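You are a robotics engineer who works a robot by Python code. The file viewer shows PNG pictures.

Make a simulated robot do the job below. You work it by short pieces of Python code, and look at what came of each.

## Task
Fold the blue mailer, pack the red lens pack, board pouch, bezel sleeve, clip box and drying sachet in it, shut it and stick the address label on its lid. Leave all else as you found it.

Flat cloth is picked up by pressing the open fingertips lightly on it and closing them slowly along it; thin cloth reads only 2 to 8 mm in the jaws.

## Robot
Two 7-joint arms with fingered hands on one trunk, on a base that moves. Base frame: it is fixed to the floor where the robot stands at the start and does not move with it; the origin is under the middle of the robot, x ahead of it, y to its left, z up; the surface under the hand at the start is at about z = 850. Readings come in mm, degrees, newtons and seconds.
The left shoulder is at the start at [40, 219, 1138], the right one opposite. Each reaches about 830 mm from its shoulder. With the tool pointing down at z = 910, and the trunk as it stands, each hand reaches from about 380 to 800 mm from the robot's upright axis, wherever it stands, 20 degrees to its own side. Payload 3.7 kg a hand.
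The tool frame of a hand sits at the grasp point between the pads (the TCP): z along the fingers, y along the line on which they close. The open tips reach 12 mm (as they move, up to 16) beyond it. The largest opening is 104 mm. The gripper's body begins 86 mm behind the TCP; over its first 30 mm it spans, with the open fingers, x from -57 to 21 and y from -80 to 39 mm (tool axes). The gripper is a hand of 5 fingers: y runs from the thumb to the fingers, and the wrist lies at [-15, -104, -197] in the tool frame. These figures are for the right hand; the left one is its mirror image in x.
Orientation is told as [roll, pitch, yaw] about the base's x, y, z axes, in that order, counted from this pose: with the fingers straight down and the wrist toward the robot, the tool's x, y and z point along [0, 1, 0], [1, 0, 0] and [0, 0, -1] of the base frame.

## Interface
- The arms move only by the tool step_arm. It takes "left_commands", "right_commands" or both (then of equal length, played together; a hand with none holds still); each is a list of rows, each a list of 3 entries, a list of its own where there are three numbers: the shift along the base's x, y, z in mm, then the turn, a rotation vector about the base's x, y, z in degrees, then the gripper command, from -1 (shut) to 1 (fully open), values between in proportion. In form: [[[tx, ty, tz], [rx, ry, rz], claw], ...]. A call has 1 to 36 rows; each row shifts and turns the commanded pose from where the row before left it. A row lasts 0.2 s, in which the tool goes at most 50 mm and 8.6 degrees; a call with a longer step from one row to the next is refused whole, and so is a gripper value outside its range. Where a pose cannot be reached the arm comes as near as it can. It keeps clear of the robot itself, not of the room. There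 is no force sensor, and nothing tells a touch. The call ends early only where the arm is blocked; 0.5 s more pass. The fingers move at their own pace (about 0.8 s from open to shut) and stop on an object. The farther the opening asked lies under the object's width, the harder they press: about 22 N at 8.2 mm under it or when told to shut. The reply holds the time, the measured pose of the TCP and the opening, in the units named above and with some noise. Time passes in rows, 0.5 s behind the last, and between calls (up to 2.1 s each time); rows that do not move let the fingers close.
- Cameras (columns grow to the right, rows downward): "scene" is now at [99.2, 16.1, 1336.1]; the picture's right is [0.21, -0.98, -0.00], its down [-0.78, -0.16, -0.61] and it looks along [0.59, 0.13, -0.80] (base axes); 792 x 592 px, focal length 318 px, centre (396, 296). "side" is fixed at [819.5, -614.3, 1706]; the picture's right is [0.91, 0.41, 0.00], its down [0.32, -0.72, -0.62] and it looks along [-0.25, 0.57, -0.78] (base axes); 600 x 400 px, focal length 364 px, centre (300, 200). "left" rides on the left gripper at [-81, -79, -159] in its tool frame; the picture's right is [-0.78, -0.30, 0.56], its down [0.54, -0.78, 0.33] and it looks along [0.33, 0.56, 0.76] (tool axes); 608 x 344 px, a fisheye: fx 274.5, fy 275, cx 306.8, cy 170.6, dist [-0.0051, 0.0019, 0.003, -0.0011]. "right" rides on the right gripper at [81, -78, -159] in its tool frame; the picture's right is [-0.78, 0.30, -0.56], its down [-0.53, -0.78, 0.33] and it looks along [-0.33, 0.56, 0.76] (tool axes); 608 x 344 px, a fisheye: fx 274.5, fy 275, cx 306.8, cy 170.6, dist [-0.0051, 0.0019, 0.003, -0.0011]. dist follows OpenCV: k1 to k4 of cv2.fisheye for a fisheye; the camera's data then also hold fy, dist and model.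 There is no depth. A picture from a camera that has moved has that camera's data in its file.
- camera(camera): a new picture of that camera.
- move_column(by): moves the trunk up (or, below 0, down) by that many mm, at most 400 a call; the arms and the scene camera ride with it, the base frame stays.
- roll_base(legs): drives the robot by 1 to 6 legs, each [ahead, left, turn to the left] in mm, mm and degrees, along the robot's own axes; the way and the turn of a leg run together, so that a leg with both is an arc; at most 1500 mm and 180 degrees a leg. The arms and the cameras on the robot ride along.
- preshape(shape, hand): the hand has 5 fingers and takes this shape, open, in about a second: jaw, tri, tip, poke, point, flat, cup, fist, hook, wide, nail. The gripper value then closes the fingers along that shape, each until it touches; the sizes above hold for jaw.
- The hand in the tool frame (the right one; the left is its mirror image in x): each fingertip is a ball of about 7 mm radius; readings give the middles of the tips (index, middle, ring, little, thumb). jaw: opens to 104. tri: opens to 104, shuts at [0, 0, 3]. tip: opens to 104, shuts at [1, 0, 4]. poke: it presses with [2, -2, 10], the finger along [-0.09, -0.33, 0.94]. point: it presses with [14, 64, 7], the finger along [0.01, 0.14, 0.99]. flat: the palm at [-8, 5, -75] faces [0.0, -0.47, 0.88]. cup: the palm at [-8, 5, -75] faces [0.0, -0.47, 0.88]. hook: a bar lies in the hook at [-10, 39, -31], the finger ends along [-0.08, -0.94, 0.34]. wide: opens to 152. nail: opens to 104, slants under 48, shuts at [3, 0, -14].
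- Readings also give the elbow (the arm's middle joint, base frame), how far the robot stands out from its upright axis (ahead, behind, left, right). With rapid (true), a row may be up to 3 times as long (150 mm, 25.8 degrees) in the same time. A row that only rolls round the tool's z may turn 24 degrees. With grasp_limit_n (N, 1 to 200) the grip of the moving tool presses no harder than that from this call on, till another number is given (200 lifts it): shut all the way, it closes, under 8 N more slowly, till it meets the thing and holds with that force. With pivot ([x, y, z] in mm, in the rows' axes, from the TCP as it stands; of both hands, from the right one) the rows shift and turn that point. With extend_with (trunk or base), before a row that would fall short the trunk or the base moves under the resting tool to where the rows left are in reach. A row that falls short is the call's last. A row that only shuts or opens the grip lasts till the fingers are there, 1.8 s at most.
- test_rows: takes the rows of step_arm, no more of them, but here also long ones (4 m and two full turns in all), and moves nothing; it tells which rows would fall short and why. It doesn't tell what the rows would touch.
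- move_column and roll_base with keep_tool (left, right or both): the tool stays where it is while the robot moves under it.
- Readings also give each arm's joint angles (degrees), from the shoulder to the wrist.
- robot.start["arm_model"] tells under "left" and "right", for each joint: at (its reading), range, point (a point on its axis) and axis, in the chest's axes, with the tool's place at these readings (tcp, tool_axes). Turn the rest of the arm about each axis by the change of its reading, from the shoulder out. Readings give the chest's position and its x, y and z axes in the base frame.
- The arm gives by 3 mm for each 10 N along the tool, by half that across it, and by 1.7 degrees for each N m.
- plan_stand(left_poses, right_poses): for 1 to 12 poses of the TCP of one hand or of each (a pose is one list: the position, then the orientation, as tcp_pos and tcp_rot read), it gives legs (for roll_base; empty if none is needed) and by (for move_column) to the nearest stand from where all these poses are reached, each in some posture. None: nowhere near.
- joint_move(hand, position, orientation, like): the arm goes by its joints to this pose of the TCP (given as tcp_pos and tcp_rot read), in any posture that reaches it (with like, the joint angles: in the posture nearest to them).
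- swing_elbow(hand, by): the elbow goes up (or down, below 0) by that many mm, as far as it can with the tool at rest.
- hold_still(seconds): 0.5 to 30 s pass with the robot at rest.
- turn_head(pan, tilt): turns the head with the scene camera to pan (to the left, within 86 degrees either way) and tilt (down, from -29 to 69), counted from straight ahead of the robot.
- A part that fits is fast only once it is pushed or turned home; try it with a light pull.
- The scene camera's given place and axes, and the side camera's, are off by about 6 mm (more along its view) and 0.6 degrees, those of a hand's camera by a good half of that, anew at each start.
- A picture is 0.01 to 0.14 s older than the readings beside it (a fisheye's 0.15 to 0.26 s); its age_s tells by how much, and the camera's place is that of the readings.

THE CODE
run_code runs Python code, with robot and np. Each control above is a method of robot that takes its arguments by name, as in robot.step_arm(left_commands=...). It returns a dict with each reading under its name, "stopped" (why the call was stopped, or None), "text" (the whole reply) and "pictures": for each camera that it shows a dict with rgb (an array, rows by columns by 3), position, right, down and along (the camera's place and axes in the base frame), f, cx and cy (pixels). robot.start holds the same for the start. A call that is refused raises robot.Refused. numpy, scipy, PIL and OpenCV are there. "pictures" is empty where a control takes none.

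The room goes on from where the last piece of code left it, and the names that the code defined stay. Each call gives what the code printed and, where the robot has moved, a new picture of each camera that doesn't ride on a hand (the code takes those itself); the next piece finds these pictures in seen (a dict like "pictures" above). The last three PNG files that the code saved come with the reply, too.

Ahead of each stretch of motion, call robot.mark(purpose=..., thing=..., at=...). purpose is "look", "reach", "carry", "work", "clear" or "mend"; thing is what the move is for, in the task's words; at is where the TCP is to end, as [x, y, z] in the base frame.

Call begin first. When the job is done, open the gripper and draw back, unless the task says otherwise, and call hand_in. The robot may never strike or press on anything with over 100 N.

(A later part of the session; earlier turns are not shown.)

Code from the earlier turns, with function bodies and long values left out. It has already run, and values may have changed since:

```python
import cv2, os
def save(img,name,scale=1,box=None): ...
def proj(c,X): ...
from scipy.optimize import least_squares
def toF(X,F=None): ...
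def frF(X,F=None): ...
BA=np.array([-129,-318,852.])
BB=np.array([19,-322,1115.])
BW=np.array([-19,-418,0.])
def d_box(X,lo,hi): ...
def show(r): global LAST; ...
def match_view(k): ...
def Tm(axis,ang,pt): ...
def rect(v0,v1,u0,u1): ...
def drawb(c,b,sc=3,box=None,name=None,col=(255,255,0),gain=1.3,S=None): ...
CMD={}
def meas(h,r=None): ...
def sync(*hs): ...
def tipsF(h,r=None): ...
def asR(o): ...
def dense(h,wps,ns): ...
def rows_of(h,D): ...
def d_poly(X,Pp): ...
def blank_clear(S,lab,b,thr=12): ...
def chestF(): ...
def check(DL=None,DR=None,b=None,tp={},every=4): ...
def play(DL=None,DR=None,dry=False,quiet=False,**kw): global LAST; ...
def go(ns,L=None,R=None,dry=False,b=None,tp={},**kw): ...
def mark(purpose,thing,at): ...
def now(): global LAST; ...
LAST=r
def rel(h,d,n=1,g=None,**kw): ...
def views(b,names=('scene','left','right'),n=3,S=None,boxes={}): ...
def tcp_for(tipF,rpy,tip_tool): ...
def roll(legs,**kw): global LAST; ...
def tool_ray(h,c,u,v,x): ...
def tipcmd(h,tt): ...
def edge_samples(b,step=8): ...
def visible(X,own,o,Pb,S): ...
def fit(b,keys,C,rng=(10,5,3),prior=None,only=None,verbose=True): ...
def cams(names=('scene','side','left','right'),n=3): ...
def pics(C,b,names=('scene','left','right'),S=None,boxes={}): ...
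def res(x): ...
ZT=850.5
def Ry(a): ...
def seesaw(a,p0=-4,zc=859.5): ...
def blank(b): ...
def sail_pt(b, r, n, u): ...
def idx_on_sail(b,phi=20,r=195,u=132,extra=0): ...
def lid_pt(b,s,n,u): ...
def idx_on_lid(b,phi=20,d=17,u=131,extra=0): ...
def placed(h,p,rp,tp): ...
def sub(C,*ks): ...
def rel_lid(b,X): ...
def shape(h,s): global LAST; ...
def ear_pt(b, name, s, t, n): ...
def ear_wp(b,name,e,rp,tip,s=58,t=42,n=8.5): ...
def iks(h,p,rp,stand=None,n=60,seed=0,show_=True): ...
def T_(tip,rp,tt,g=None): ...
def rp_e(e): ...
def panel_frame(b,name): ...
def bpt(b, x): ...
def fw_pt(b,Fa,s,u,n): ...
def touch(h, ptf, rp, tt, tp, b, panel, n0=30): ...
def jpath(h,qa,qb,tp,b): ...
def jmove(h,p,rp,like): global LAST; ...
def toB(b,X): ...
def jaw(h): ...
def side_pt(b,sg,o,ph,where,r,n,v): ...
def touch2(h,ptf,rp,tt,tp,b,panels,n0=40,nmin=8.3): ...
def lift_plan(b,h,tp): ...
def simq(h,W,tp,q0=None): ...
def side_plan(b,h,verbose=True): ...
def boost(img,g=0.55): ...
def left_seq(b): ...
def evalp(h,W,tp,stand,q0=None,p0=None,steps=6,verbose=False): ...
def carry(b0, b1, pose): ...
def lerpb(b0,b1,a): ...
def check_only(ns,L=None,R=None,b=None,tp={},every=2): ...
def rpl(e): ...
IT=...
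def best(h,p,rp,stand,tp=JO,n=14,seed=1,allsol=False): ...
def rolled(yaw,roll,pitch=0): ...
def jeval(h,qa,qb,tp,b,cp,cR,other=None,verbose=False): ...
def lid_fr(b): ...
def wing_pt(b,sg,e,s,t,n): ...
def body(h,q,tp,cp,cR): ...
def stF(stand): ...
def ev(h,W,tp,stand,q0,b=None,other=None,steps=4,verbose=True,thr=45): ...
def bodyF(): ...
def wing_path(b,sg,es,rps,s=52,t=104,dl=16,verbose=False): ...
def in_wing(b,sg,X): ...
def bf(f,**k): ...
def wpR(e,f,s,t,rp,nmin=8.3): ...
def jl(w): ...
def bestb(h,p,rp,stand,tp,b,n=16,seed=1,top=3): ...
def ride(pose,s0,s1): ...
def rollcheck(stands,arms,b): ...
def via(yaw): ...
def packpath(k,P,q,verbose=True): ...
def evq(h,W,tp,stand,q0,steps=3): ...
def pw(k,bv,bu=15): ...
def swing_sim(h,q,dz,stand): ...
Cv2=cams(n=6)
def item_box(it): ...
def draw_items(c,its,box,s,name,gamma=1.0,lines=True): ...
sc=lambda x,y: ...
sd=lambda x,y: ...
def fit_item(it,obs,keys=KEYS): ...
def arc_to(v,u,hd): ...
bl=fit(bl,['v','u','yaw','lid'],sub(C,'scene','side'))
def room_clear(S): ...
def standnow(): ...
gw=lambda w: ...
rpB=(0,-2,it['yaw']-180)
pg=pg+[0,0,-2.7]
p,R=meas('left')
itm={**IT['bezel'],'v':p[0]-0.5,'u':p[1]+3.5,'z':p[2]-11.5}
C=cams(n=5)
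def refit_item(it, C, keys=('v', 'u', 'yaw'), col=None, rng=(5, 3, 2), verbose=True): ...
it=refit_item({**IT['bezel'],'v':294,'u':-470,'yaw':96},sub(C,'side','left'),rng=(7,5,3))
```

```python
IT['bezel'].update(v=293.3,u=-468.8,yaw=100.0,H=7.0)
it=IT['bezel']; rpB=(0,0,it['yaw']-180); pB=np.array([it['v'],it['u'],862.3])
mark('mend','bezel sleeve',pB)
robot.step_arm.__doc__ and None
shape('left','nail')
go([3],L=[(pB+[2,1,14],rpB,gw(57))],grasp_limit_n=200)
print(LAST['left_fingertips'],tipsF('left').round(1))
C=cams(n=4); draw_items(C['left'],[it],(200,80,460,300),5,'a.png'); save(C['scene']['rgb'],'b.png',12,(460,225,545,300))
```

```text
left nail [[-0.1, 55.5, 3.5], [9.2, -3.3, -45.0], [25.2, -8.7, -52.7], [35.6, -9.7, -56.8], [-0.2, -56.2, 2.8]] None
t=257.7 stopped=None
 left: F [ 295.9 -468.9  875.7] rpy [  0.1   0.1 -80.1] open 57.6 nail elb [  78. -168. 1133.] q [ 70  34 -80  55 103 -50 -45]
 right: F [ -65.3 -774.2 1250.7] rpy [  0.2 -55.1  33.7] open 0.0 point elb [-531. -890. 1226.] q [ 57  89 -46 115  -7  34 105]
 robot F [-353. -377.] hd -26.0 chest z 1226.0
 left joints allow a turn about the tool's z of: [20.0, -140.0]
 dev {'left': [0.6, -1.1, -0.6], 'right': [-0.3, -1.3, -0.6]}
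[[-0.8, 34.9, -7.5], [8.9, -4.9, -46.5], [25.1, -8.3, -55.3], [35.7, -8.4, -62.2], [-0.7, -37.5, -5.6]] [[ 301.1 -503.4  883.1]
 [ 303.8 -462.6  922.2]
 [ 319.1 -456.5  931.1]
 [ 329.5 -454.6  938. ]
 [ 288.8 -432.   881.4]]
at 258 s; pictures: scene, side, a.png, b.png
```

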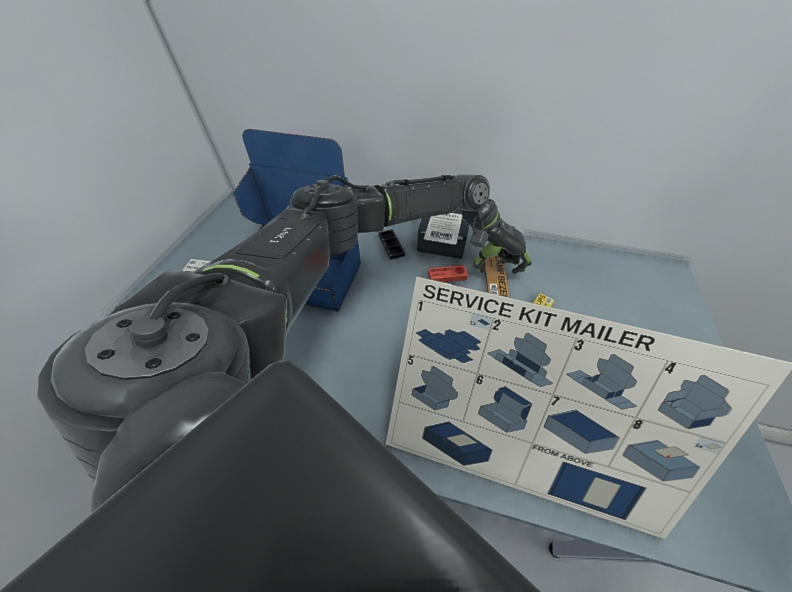

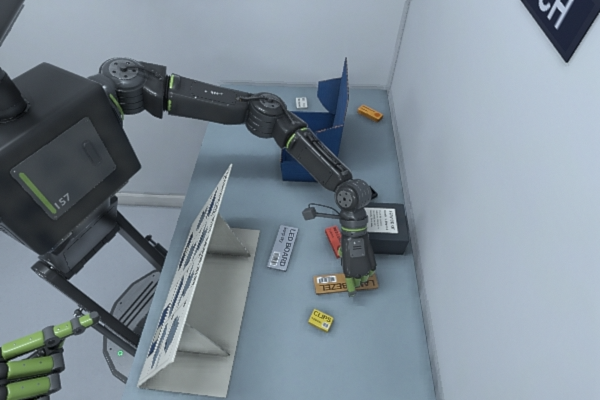

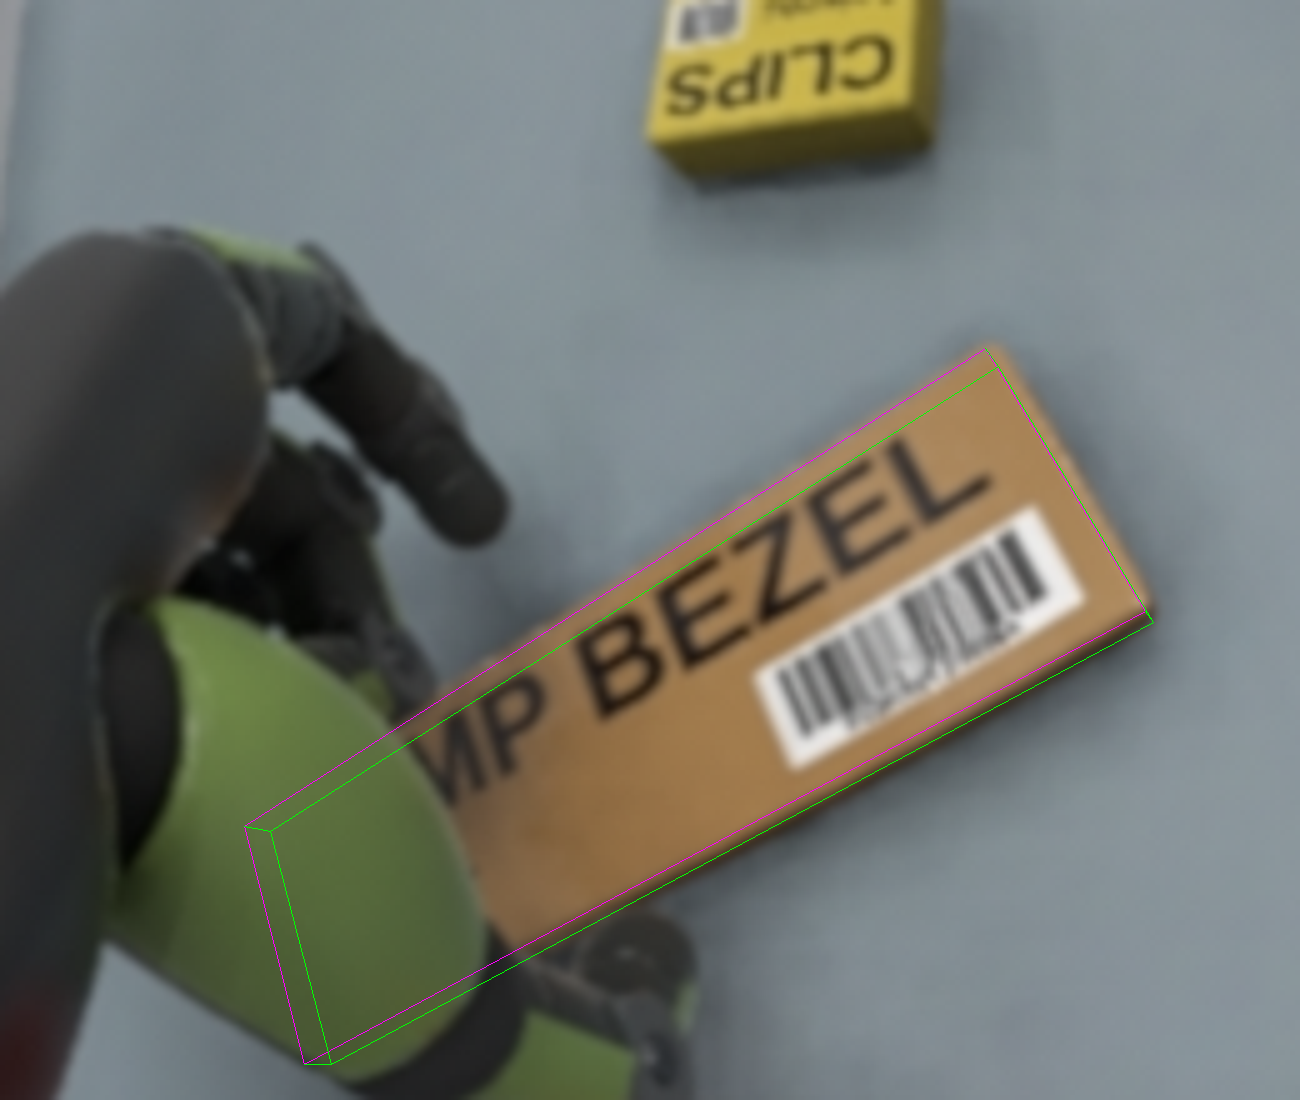

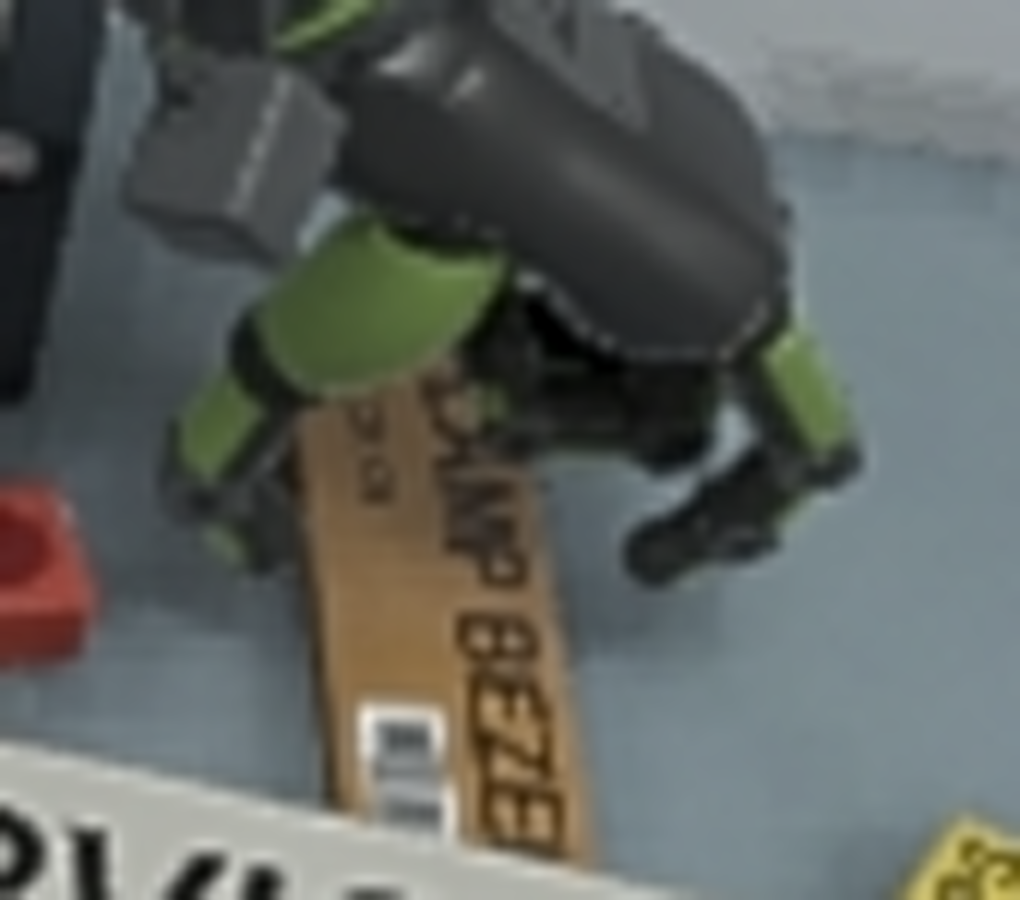

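```python
dv_=meas('left')[0]-CMD['left'][0]; tl=np.array(LAST['left_fingertips']); mid=(tl[0]+tl[4])/2
rpB=(0,1,it['yaw']-180)
pg=np.array([it['v'],it['u'],0])-asR(rpB)@(mid*[1,1,0])-dv_*[1,1,0]; pg[2]=859
go([2],L=[(pg,rpB,gw(52.5))])
print(LAST['left_fingertips'],tipsF('left').round(1))
C=cams(('left','scene'),n=4); draw_items(C['left'],[it],(200,80,460,300),5,'a.png'); draw_items(C['scene'],[it],(460,225,545,300),12,'b.png')
```

```text
t=258.6 stopped=None
 left: F [ 294.3 -470.3  858.9] rpy [  0.1   0.9 -80.2] open 53.4 nail elb [  78. -173. 1127.] q [ 68  32 -80  52 102 -50 -46]
 right: F [ -65.2 -774.3 1250.6] rpy [  0.2 -55.1  33.7] open 0.0 point elb [-528. -887. 1228.] q [ 57  89 -46 115  -7  34 105]
 robot F [-353. -377.] hd -26.0 chest z 1226.0
 left joints allow a turn about the tool's z of: [20.0, -20.0]
 dev {'left': [0.6, -1.4, -0.1], 'right': [-0.2, -1.3, -0.7]}
[[-1.3, 29.3, -10.8], [9.6, -3.7, -48.3], [24.8, -6.9, -55.7], [35.8, -7.4, -62.7], [0.5, -31.8, -10.4]] [[ 298.  -499.5  869.2]
 [ 303.2 -465.7  907.3]
 [ 317.6 -460.1  914.7]
 [ 328.4 -457.9  921.8]
 [ 289.4 -439.   869.8]]
at 259 s; pictures: scene, side, a.png, b.png
```

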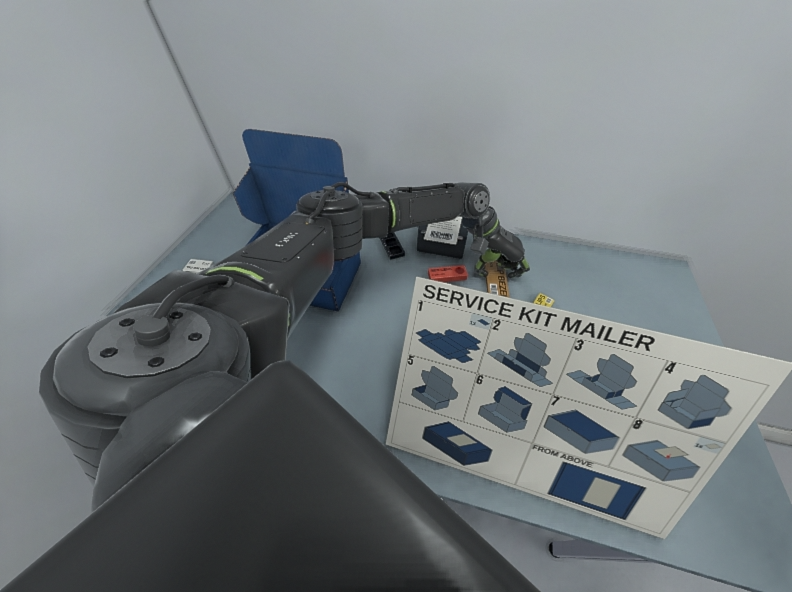

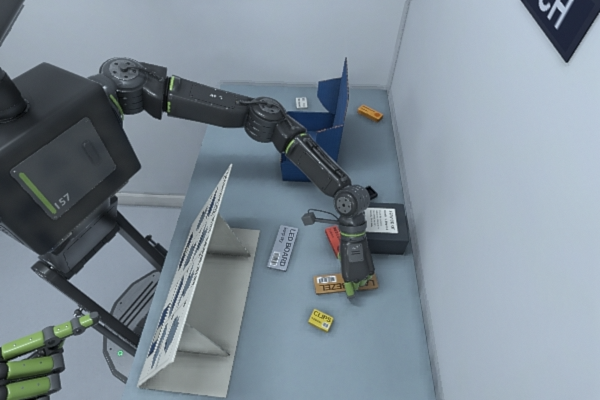

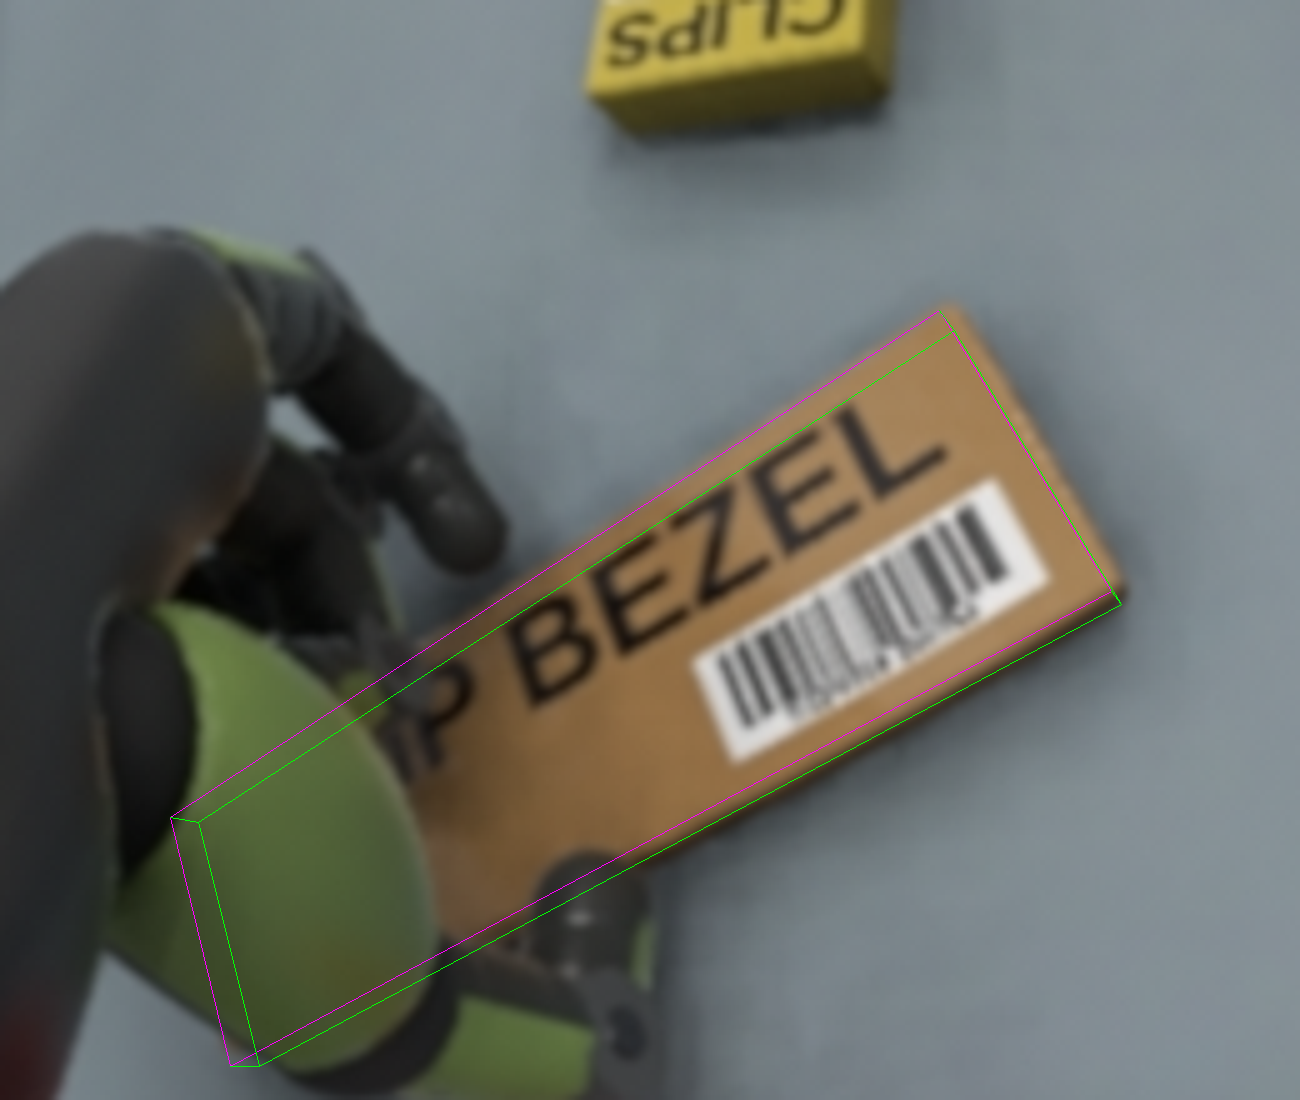

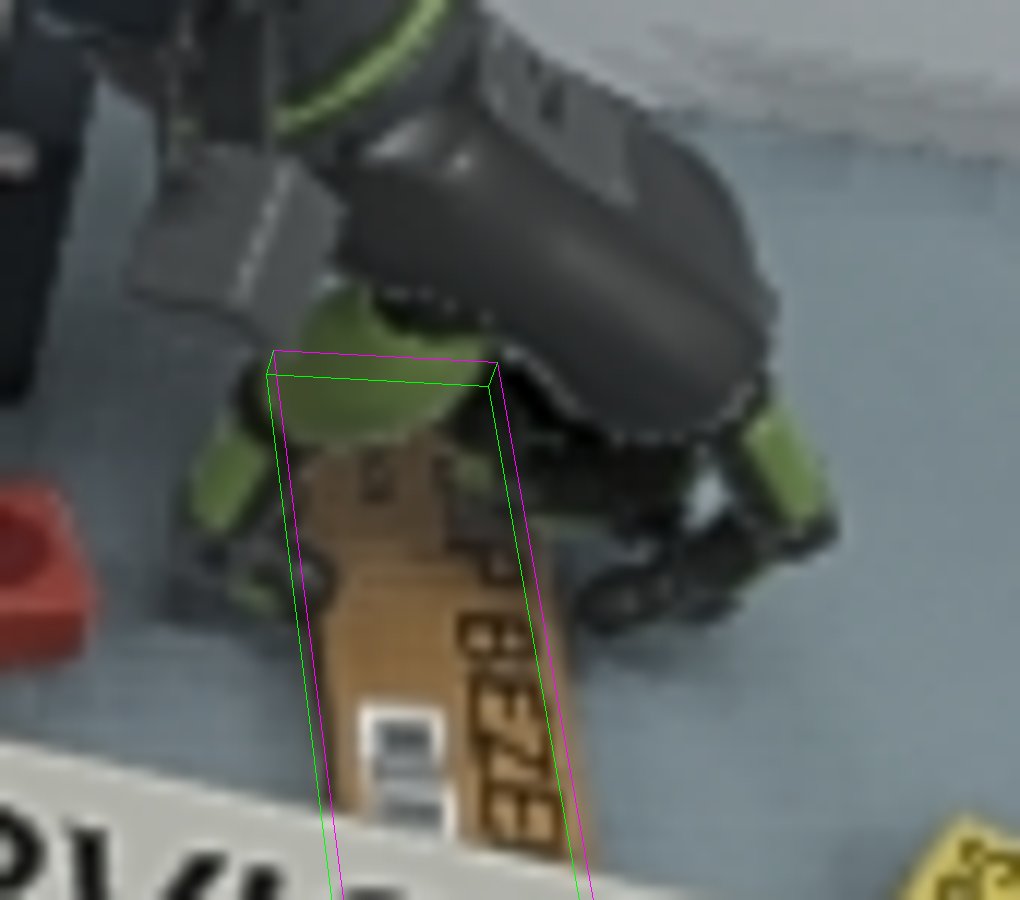

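```python
rpB=(0,0.7,it['yaw']-180); z=lambda h:np.array([pg[0],pg[1]+0.3,h])
go([1,2],L=[(z(858),rpB,gw(58.5)),(z(849.8),rpB,gw(58.5))])
print(LAST['left_fingertips'],tipsF('left')[[0,4]].round(1))
C=cams(('left','scene'),n=4); draw_items(C['left'],[it],(200,80,460,300),5,'a.png',lines=False); draw_items(C['scene'],[it],(460,225,545,300),12,'b.png',lines=False)
```

```text
t=259.5 stopped=None
 left: F [ 293.8 -470.6  852.1] rpy [  0.2   0.6 -80.2] open 57.0 nail elb [  77. -179. 1120.] q [ 67  32 -79  51 102 -49 -48]
 right: F [ -65.8 -774.4 1250.7] rpy [  0.2 -55.1  33.7] open 0.0 point elb [-530. -888. 1229.] q [ 57  89 -46 115  -7  34 105]
 robot F [-353. -377.] hd -26.0 chest z 1226.0
 left joints allow a turn about the tool's z of: [20.0, -20.0]
 dev {'left': [0.2, -2.0, 2.3], 'right': [-0.8, -1.4, -0.6]}
[[0.1, 35.9, -6.4], [9.2, -3.8, -46.8], [24.8, -6.9, -55.7], [35.6, -7.8, -62.2], [-0.2, -36.7, -8.7]] [[ 300.  -506.   858.1]
 [ 287.4 -434.6  861.2]]
at 260 s; pictures: scene, side, a.png, b.png
```

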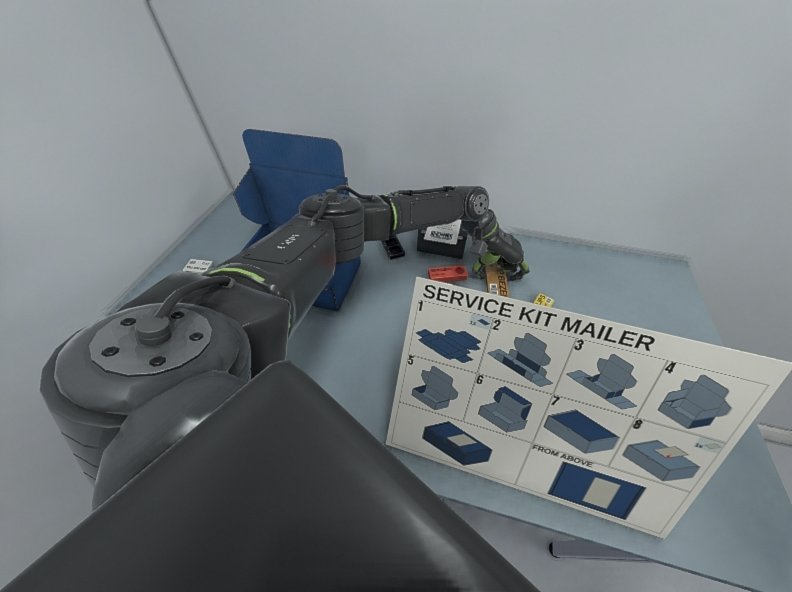

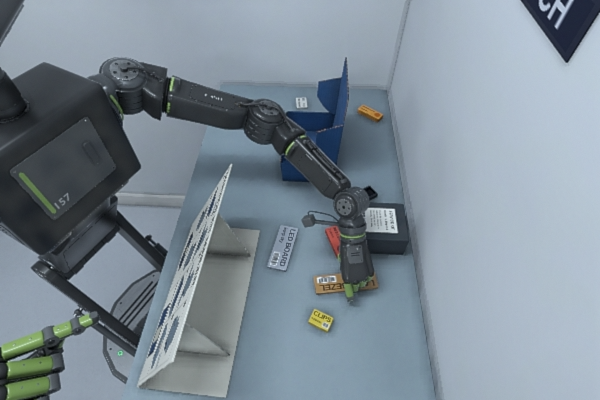

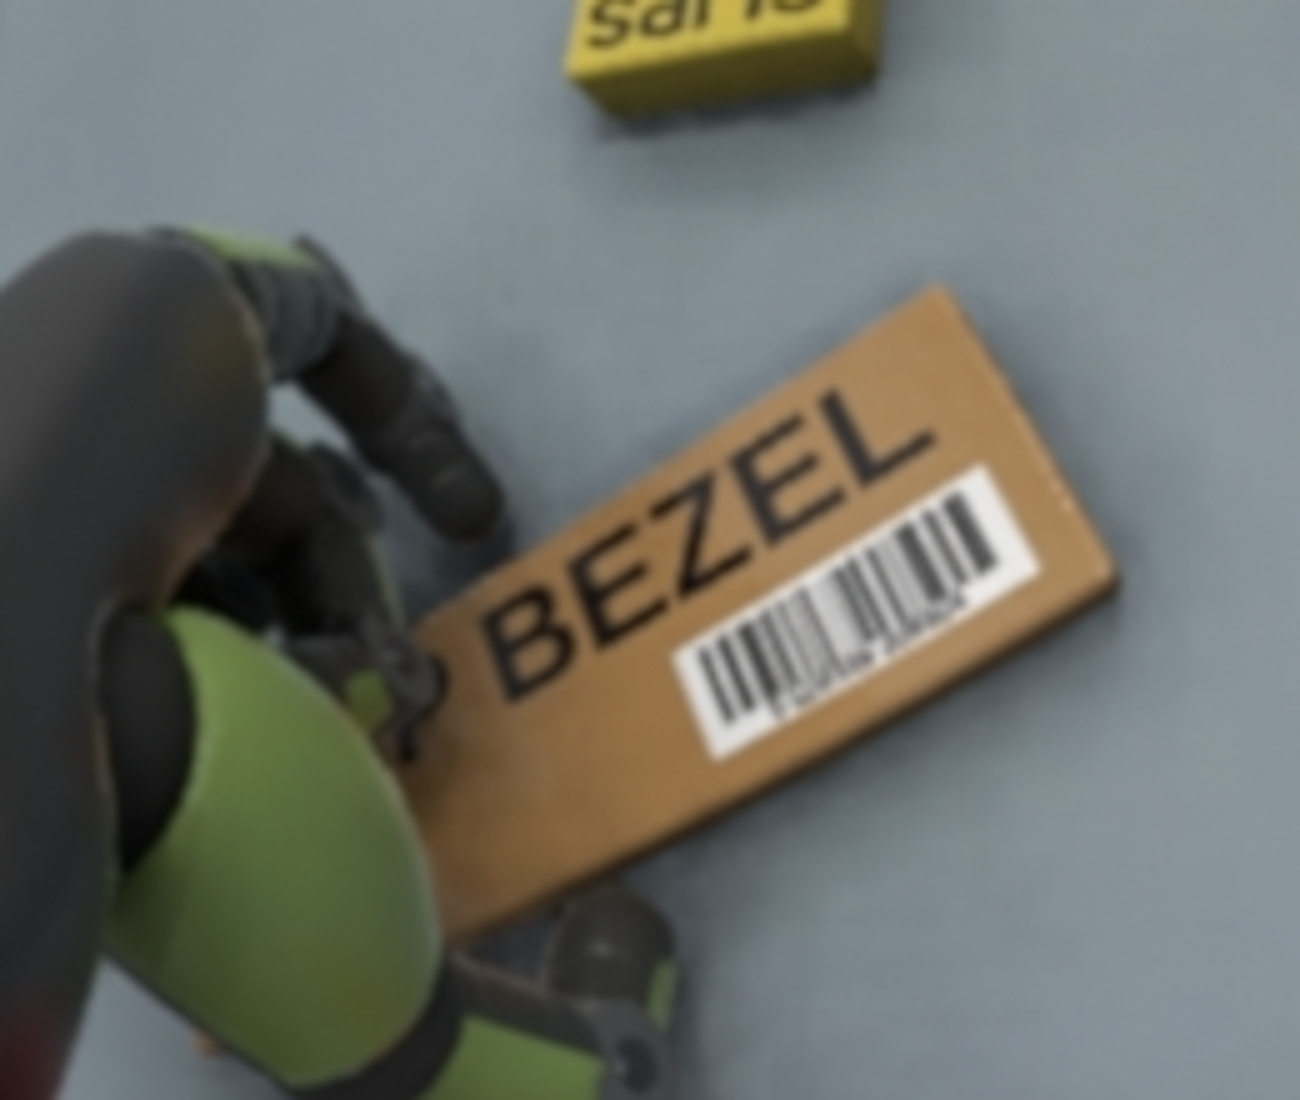

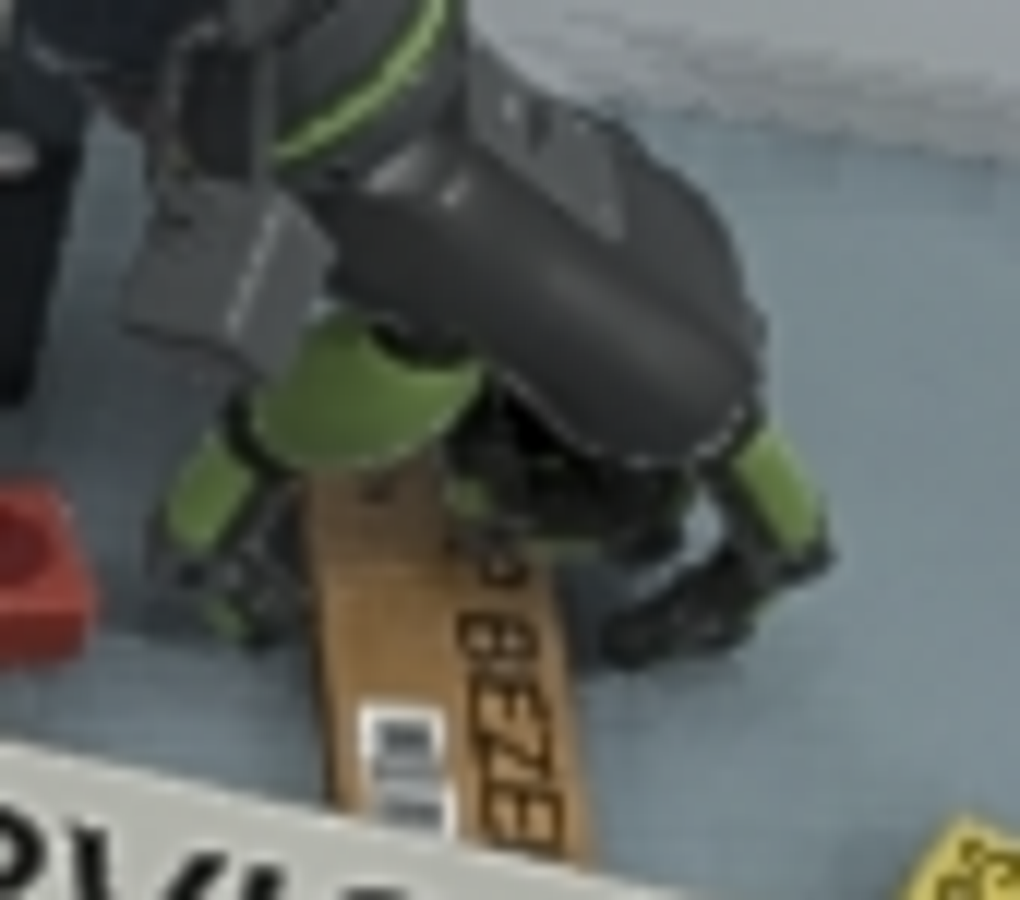

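```python
go([1,1,1],L=[(z(848.2),rpB,gw(54.5)),(z(846.2),rpB,-1),(z(846.2),rpB,-1)],grasp_limit_n=6)
r=robot.hold_still(seconds=0.8); show(r)
print(LAST['left_fingertips'],tipsF('left')[[0,4]].round(1))
C=cams(('left','scene'),n=4); draw_items(C['left'],[it],(200,80,460,300),5,'a.png',lines=False); draw_items(C['scene'],[it],(460,225,545,300),12,'b.png',lines=False)
```

```text
t=260.6 stopped=None
 left: F [ 294.7 -472.8  849.1] rpy [  0.1   0.5 -80.1] open 54.1 nail elb [  76. -182. 1123.] q [ 67  31 -79  50 102 -49 -48]
 right: F [ -65.6 -774.8 1250.5] rpy [  0.2 -55.1  33.7] open 0.0 point elb [-529. -887. 1226.] q [ 57  89 -46 115  -7  34 105]
 robot F [-353. -377.] hd -26.0 chest z 1226.5
 left joints allow a turn about the tool's z of: [20.0, -20.0]
 dev {'left': [1.0, -4.2, 2.9], 'right': [-0.6, -1.8, -0.8]}
t=261.4 stopped=None
 left: F [ 294.1 -470.8  847.2] rpy [  0.1   0.6 -80.1] open 52.6 nail elb [  76. -182. 1123.] q [ 67  31 -79  50 102 -49 -48]
 right: F [ -65.5 -774.3 1250.6] rpy [  0.2 -55.1  33.7] open 0.0 point elb [-529. -887. 1226.] q [ 57  89 -46 115  -7  34 105]
 robot F [-353. -377.] hd -26.0 chest z 1226.5
[[-0.8, 29.6, -10.9], [9.1, -2.0, -59.3], [25.3, -4.7, -66.5], [36.1, -4.7, -70.9], [-1.7, -29.5, -10.8]] [[ 298.4 -500.2  857.8]
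 [ 287.3 -442.2  858.3]]
at 261 s; pictures: scene, side, a.png, b.png
```

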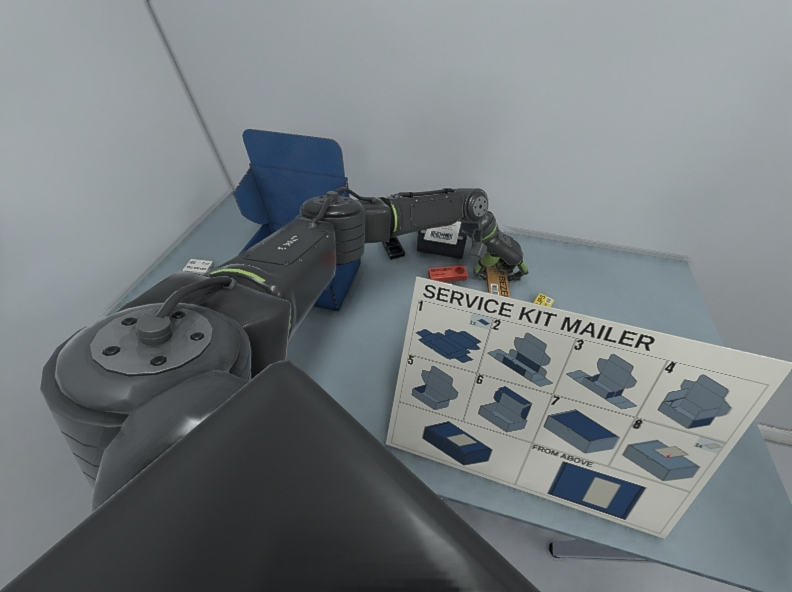

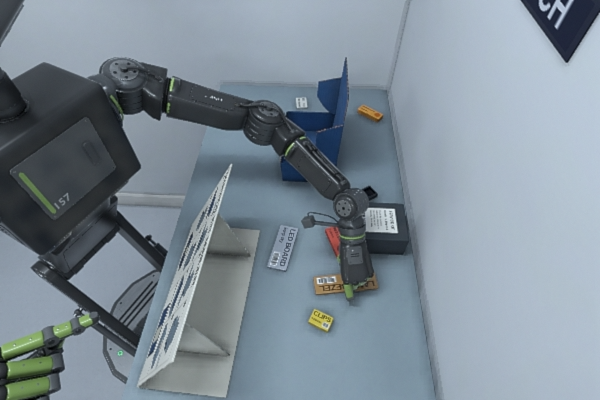

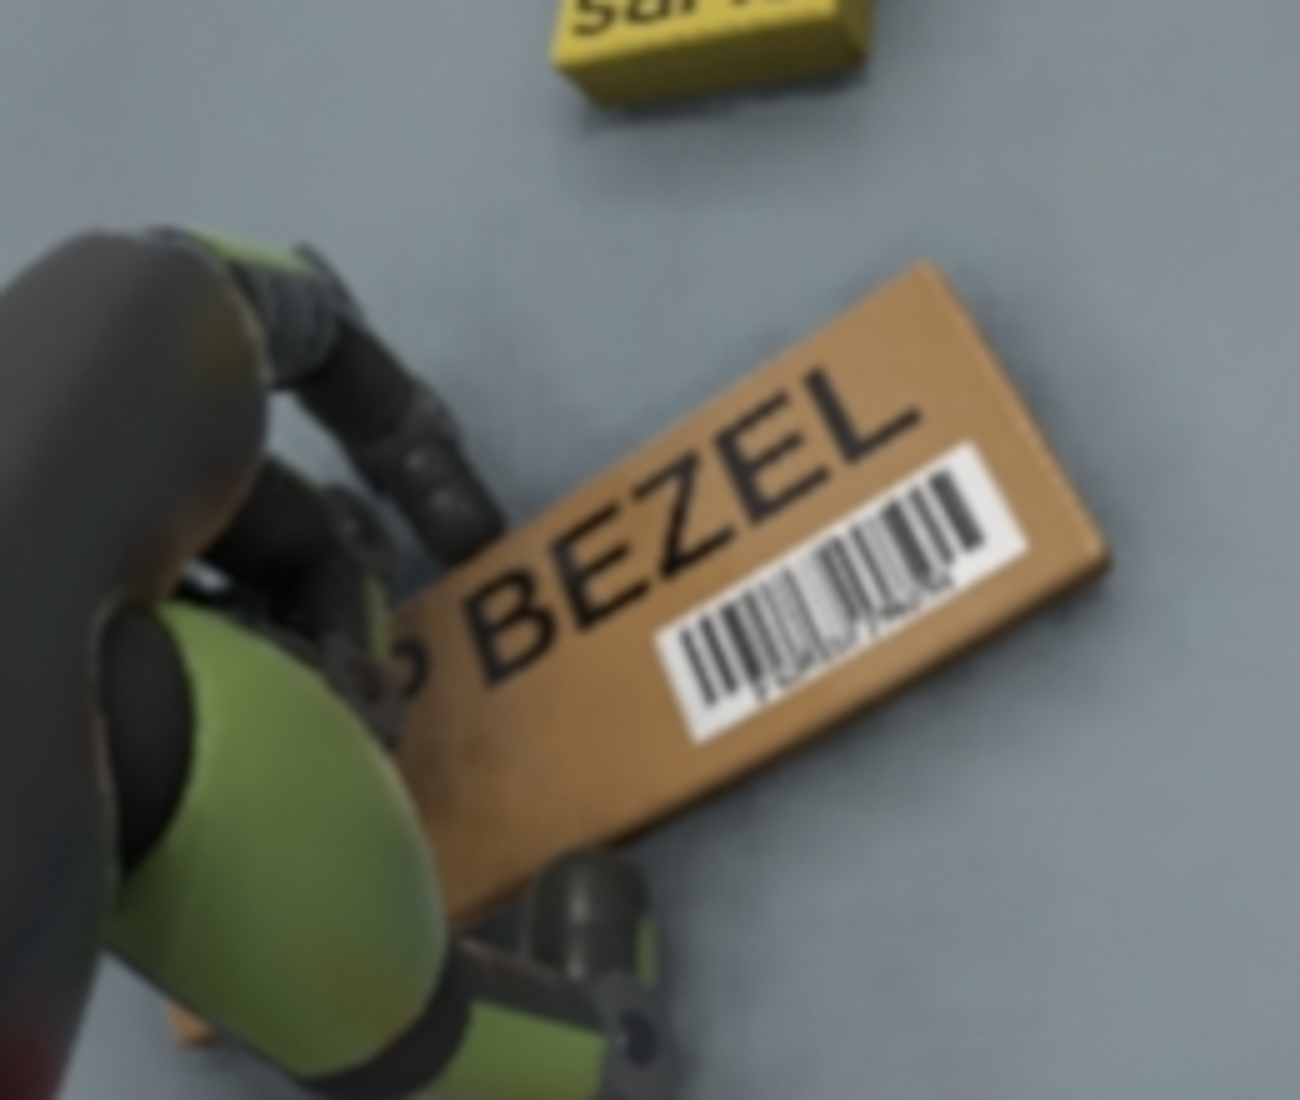

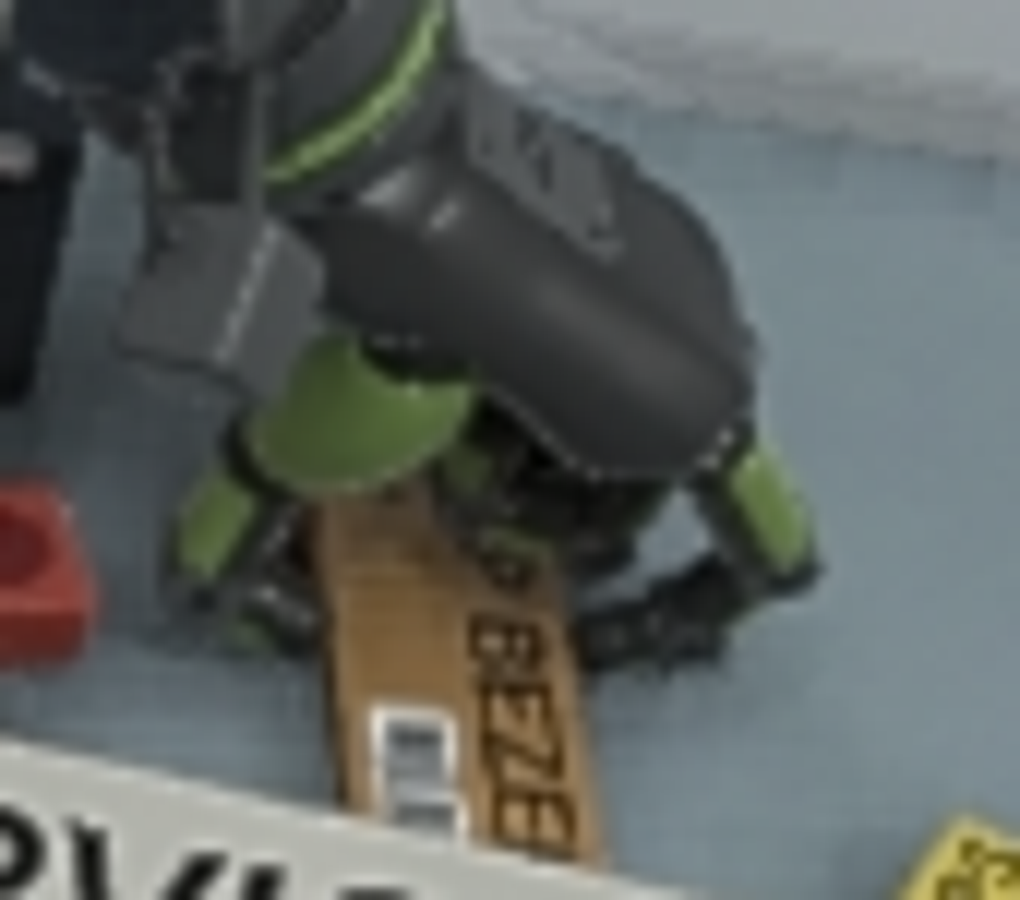

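```python
mark('carry','bezel sleeve',bpt(bl,[8,0,0]))
go([1,2],L=[(z(851),rpB,-1),(z(866),rpB,-1)])
print(LAST['left_fingertips'],tipsF('left')[[0,4]].round(1))
C=cams(('left','scene','side'),n=3); draw_items(C['left'],[it],(200,80,460,300),5,'a.png',lines=False); draw_items(C['scene'],[it],(460,225,545,300),12,'b.png',lines=False);draw_items(C['side'],[{**it,'u':-471,'z':ZT+18.5}],(290,230,410,320),8,'c.png')
```

```text
t=262.6 stopped=None
 left: F [ 293.9 -470.9  864.9] rpy [  0.2   0.9 -80.4] open 52.2 nail elb [  78. -173. 1132.] q [ 69  33 -81  53 103 -50 -46]
 right: F [ -65.2 -774.4 1250.8] rpy [  0.2 -55.1  33.7] open 0.0 point elb [-531. -888. 1227.] q [ 57  89 -46 115  -7  34 105]
 robot F [-353. -377.] hd -26.0 chest z 1225.5
 left joints allow a turn about the tool's z of: [20.0, -140.0]
 dev {'left': [0.3, -2.3, -1.1], 'right': [-0.2, -1.4, -0.5]}
[[-0.8, 29.6, -10.9], [9.1, -2.0, -59.3], [24.5, -3.5, -65.7], [36.1, -4.7, -70.9], [-1.1, -30.0, -13.2]] [[ 298.1 -500.4  875.3]
 [ 287.8 -441.7  878.6]]
at 263 s; pictures: scene, side, a.png, b.png, c.png
```

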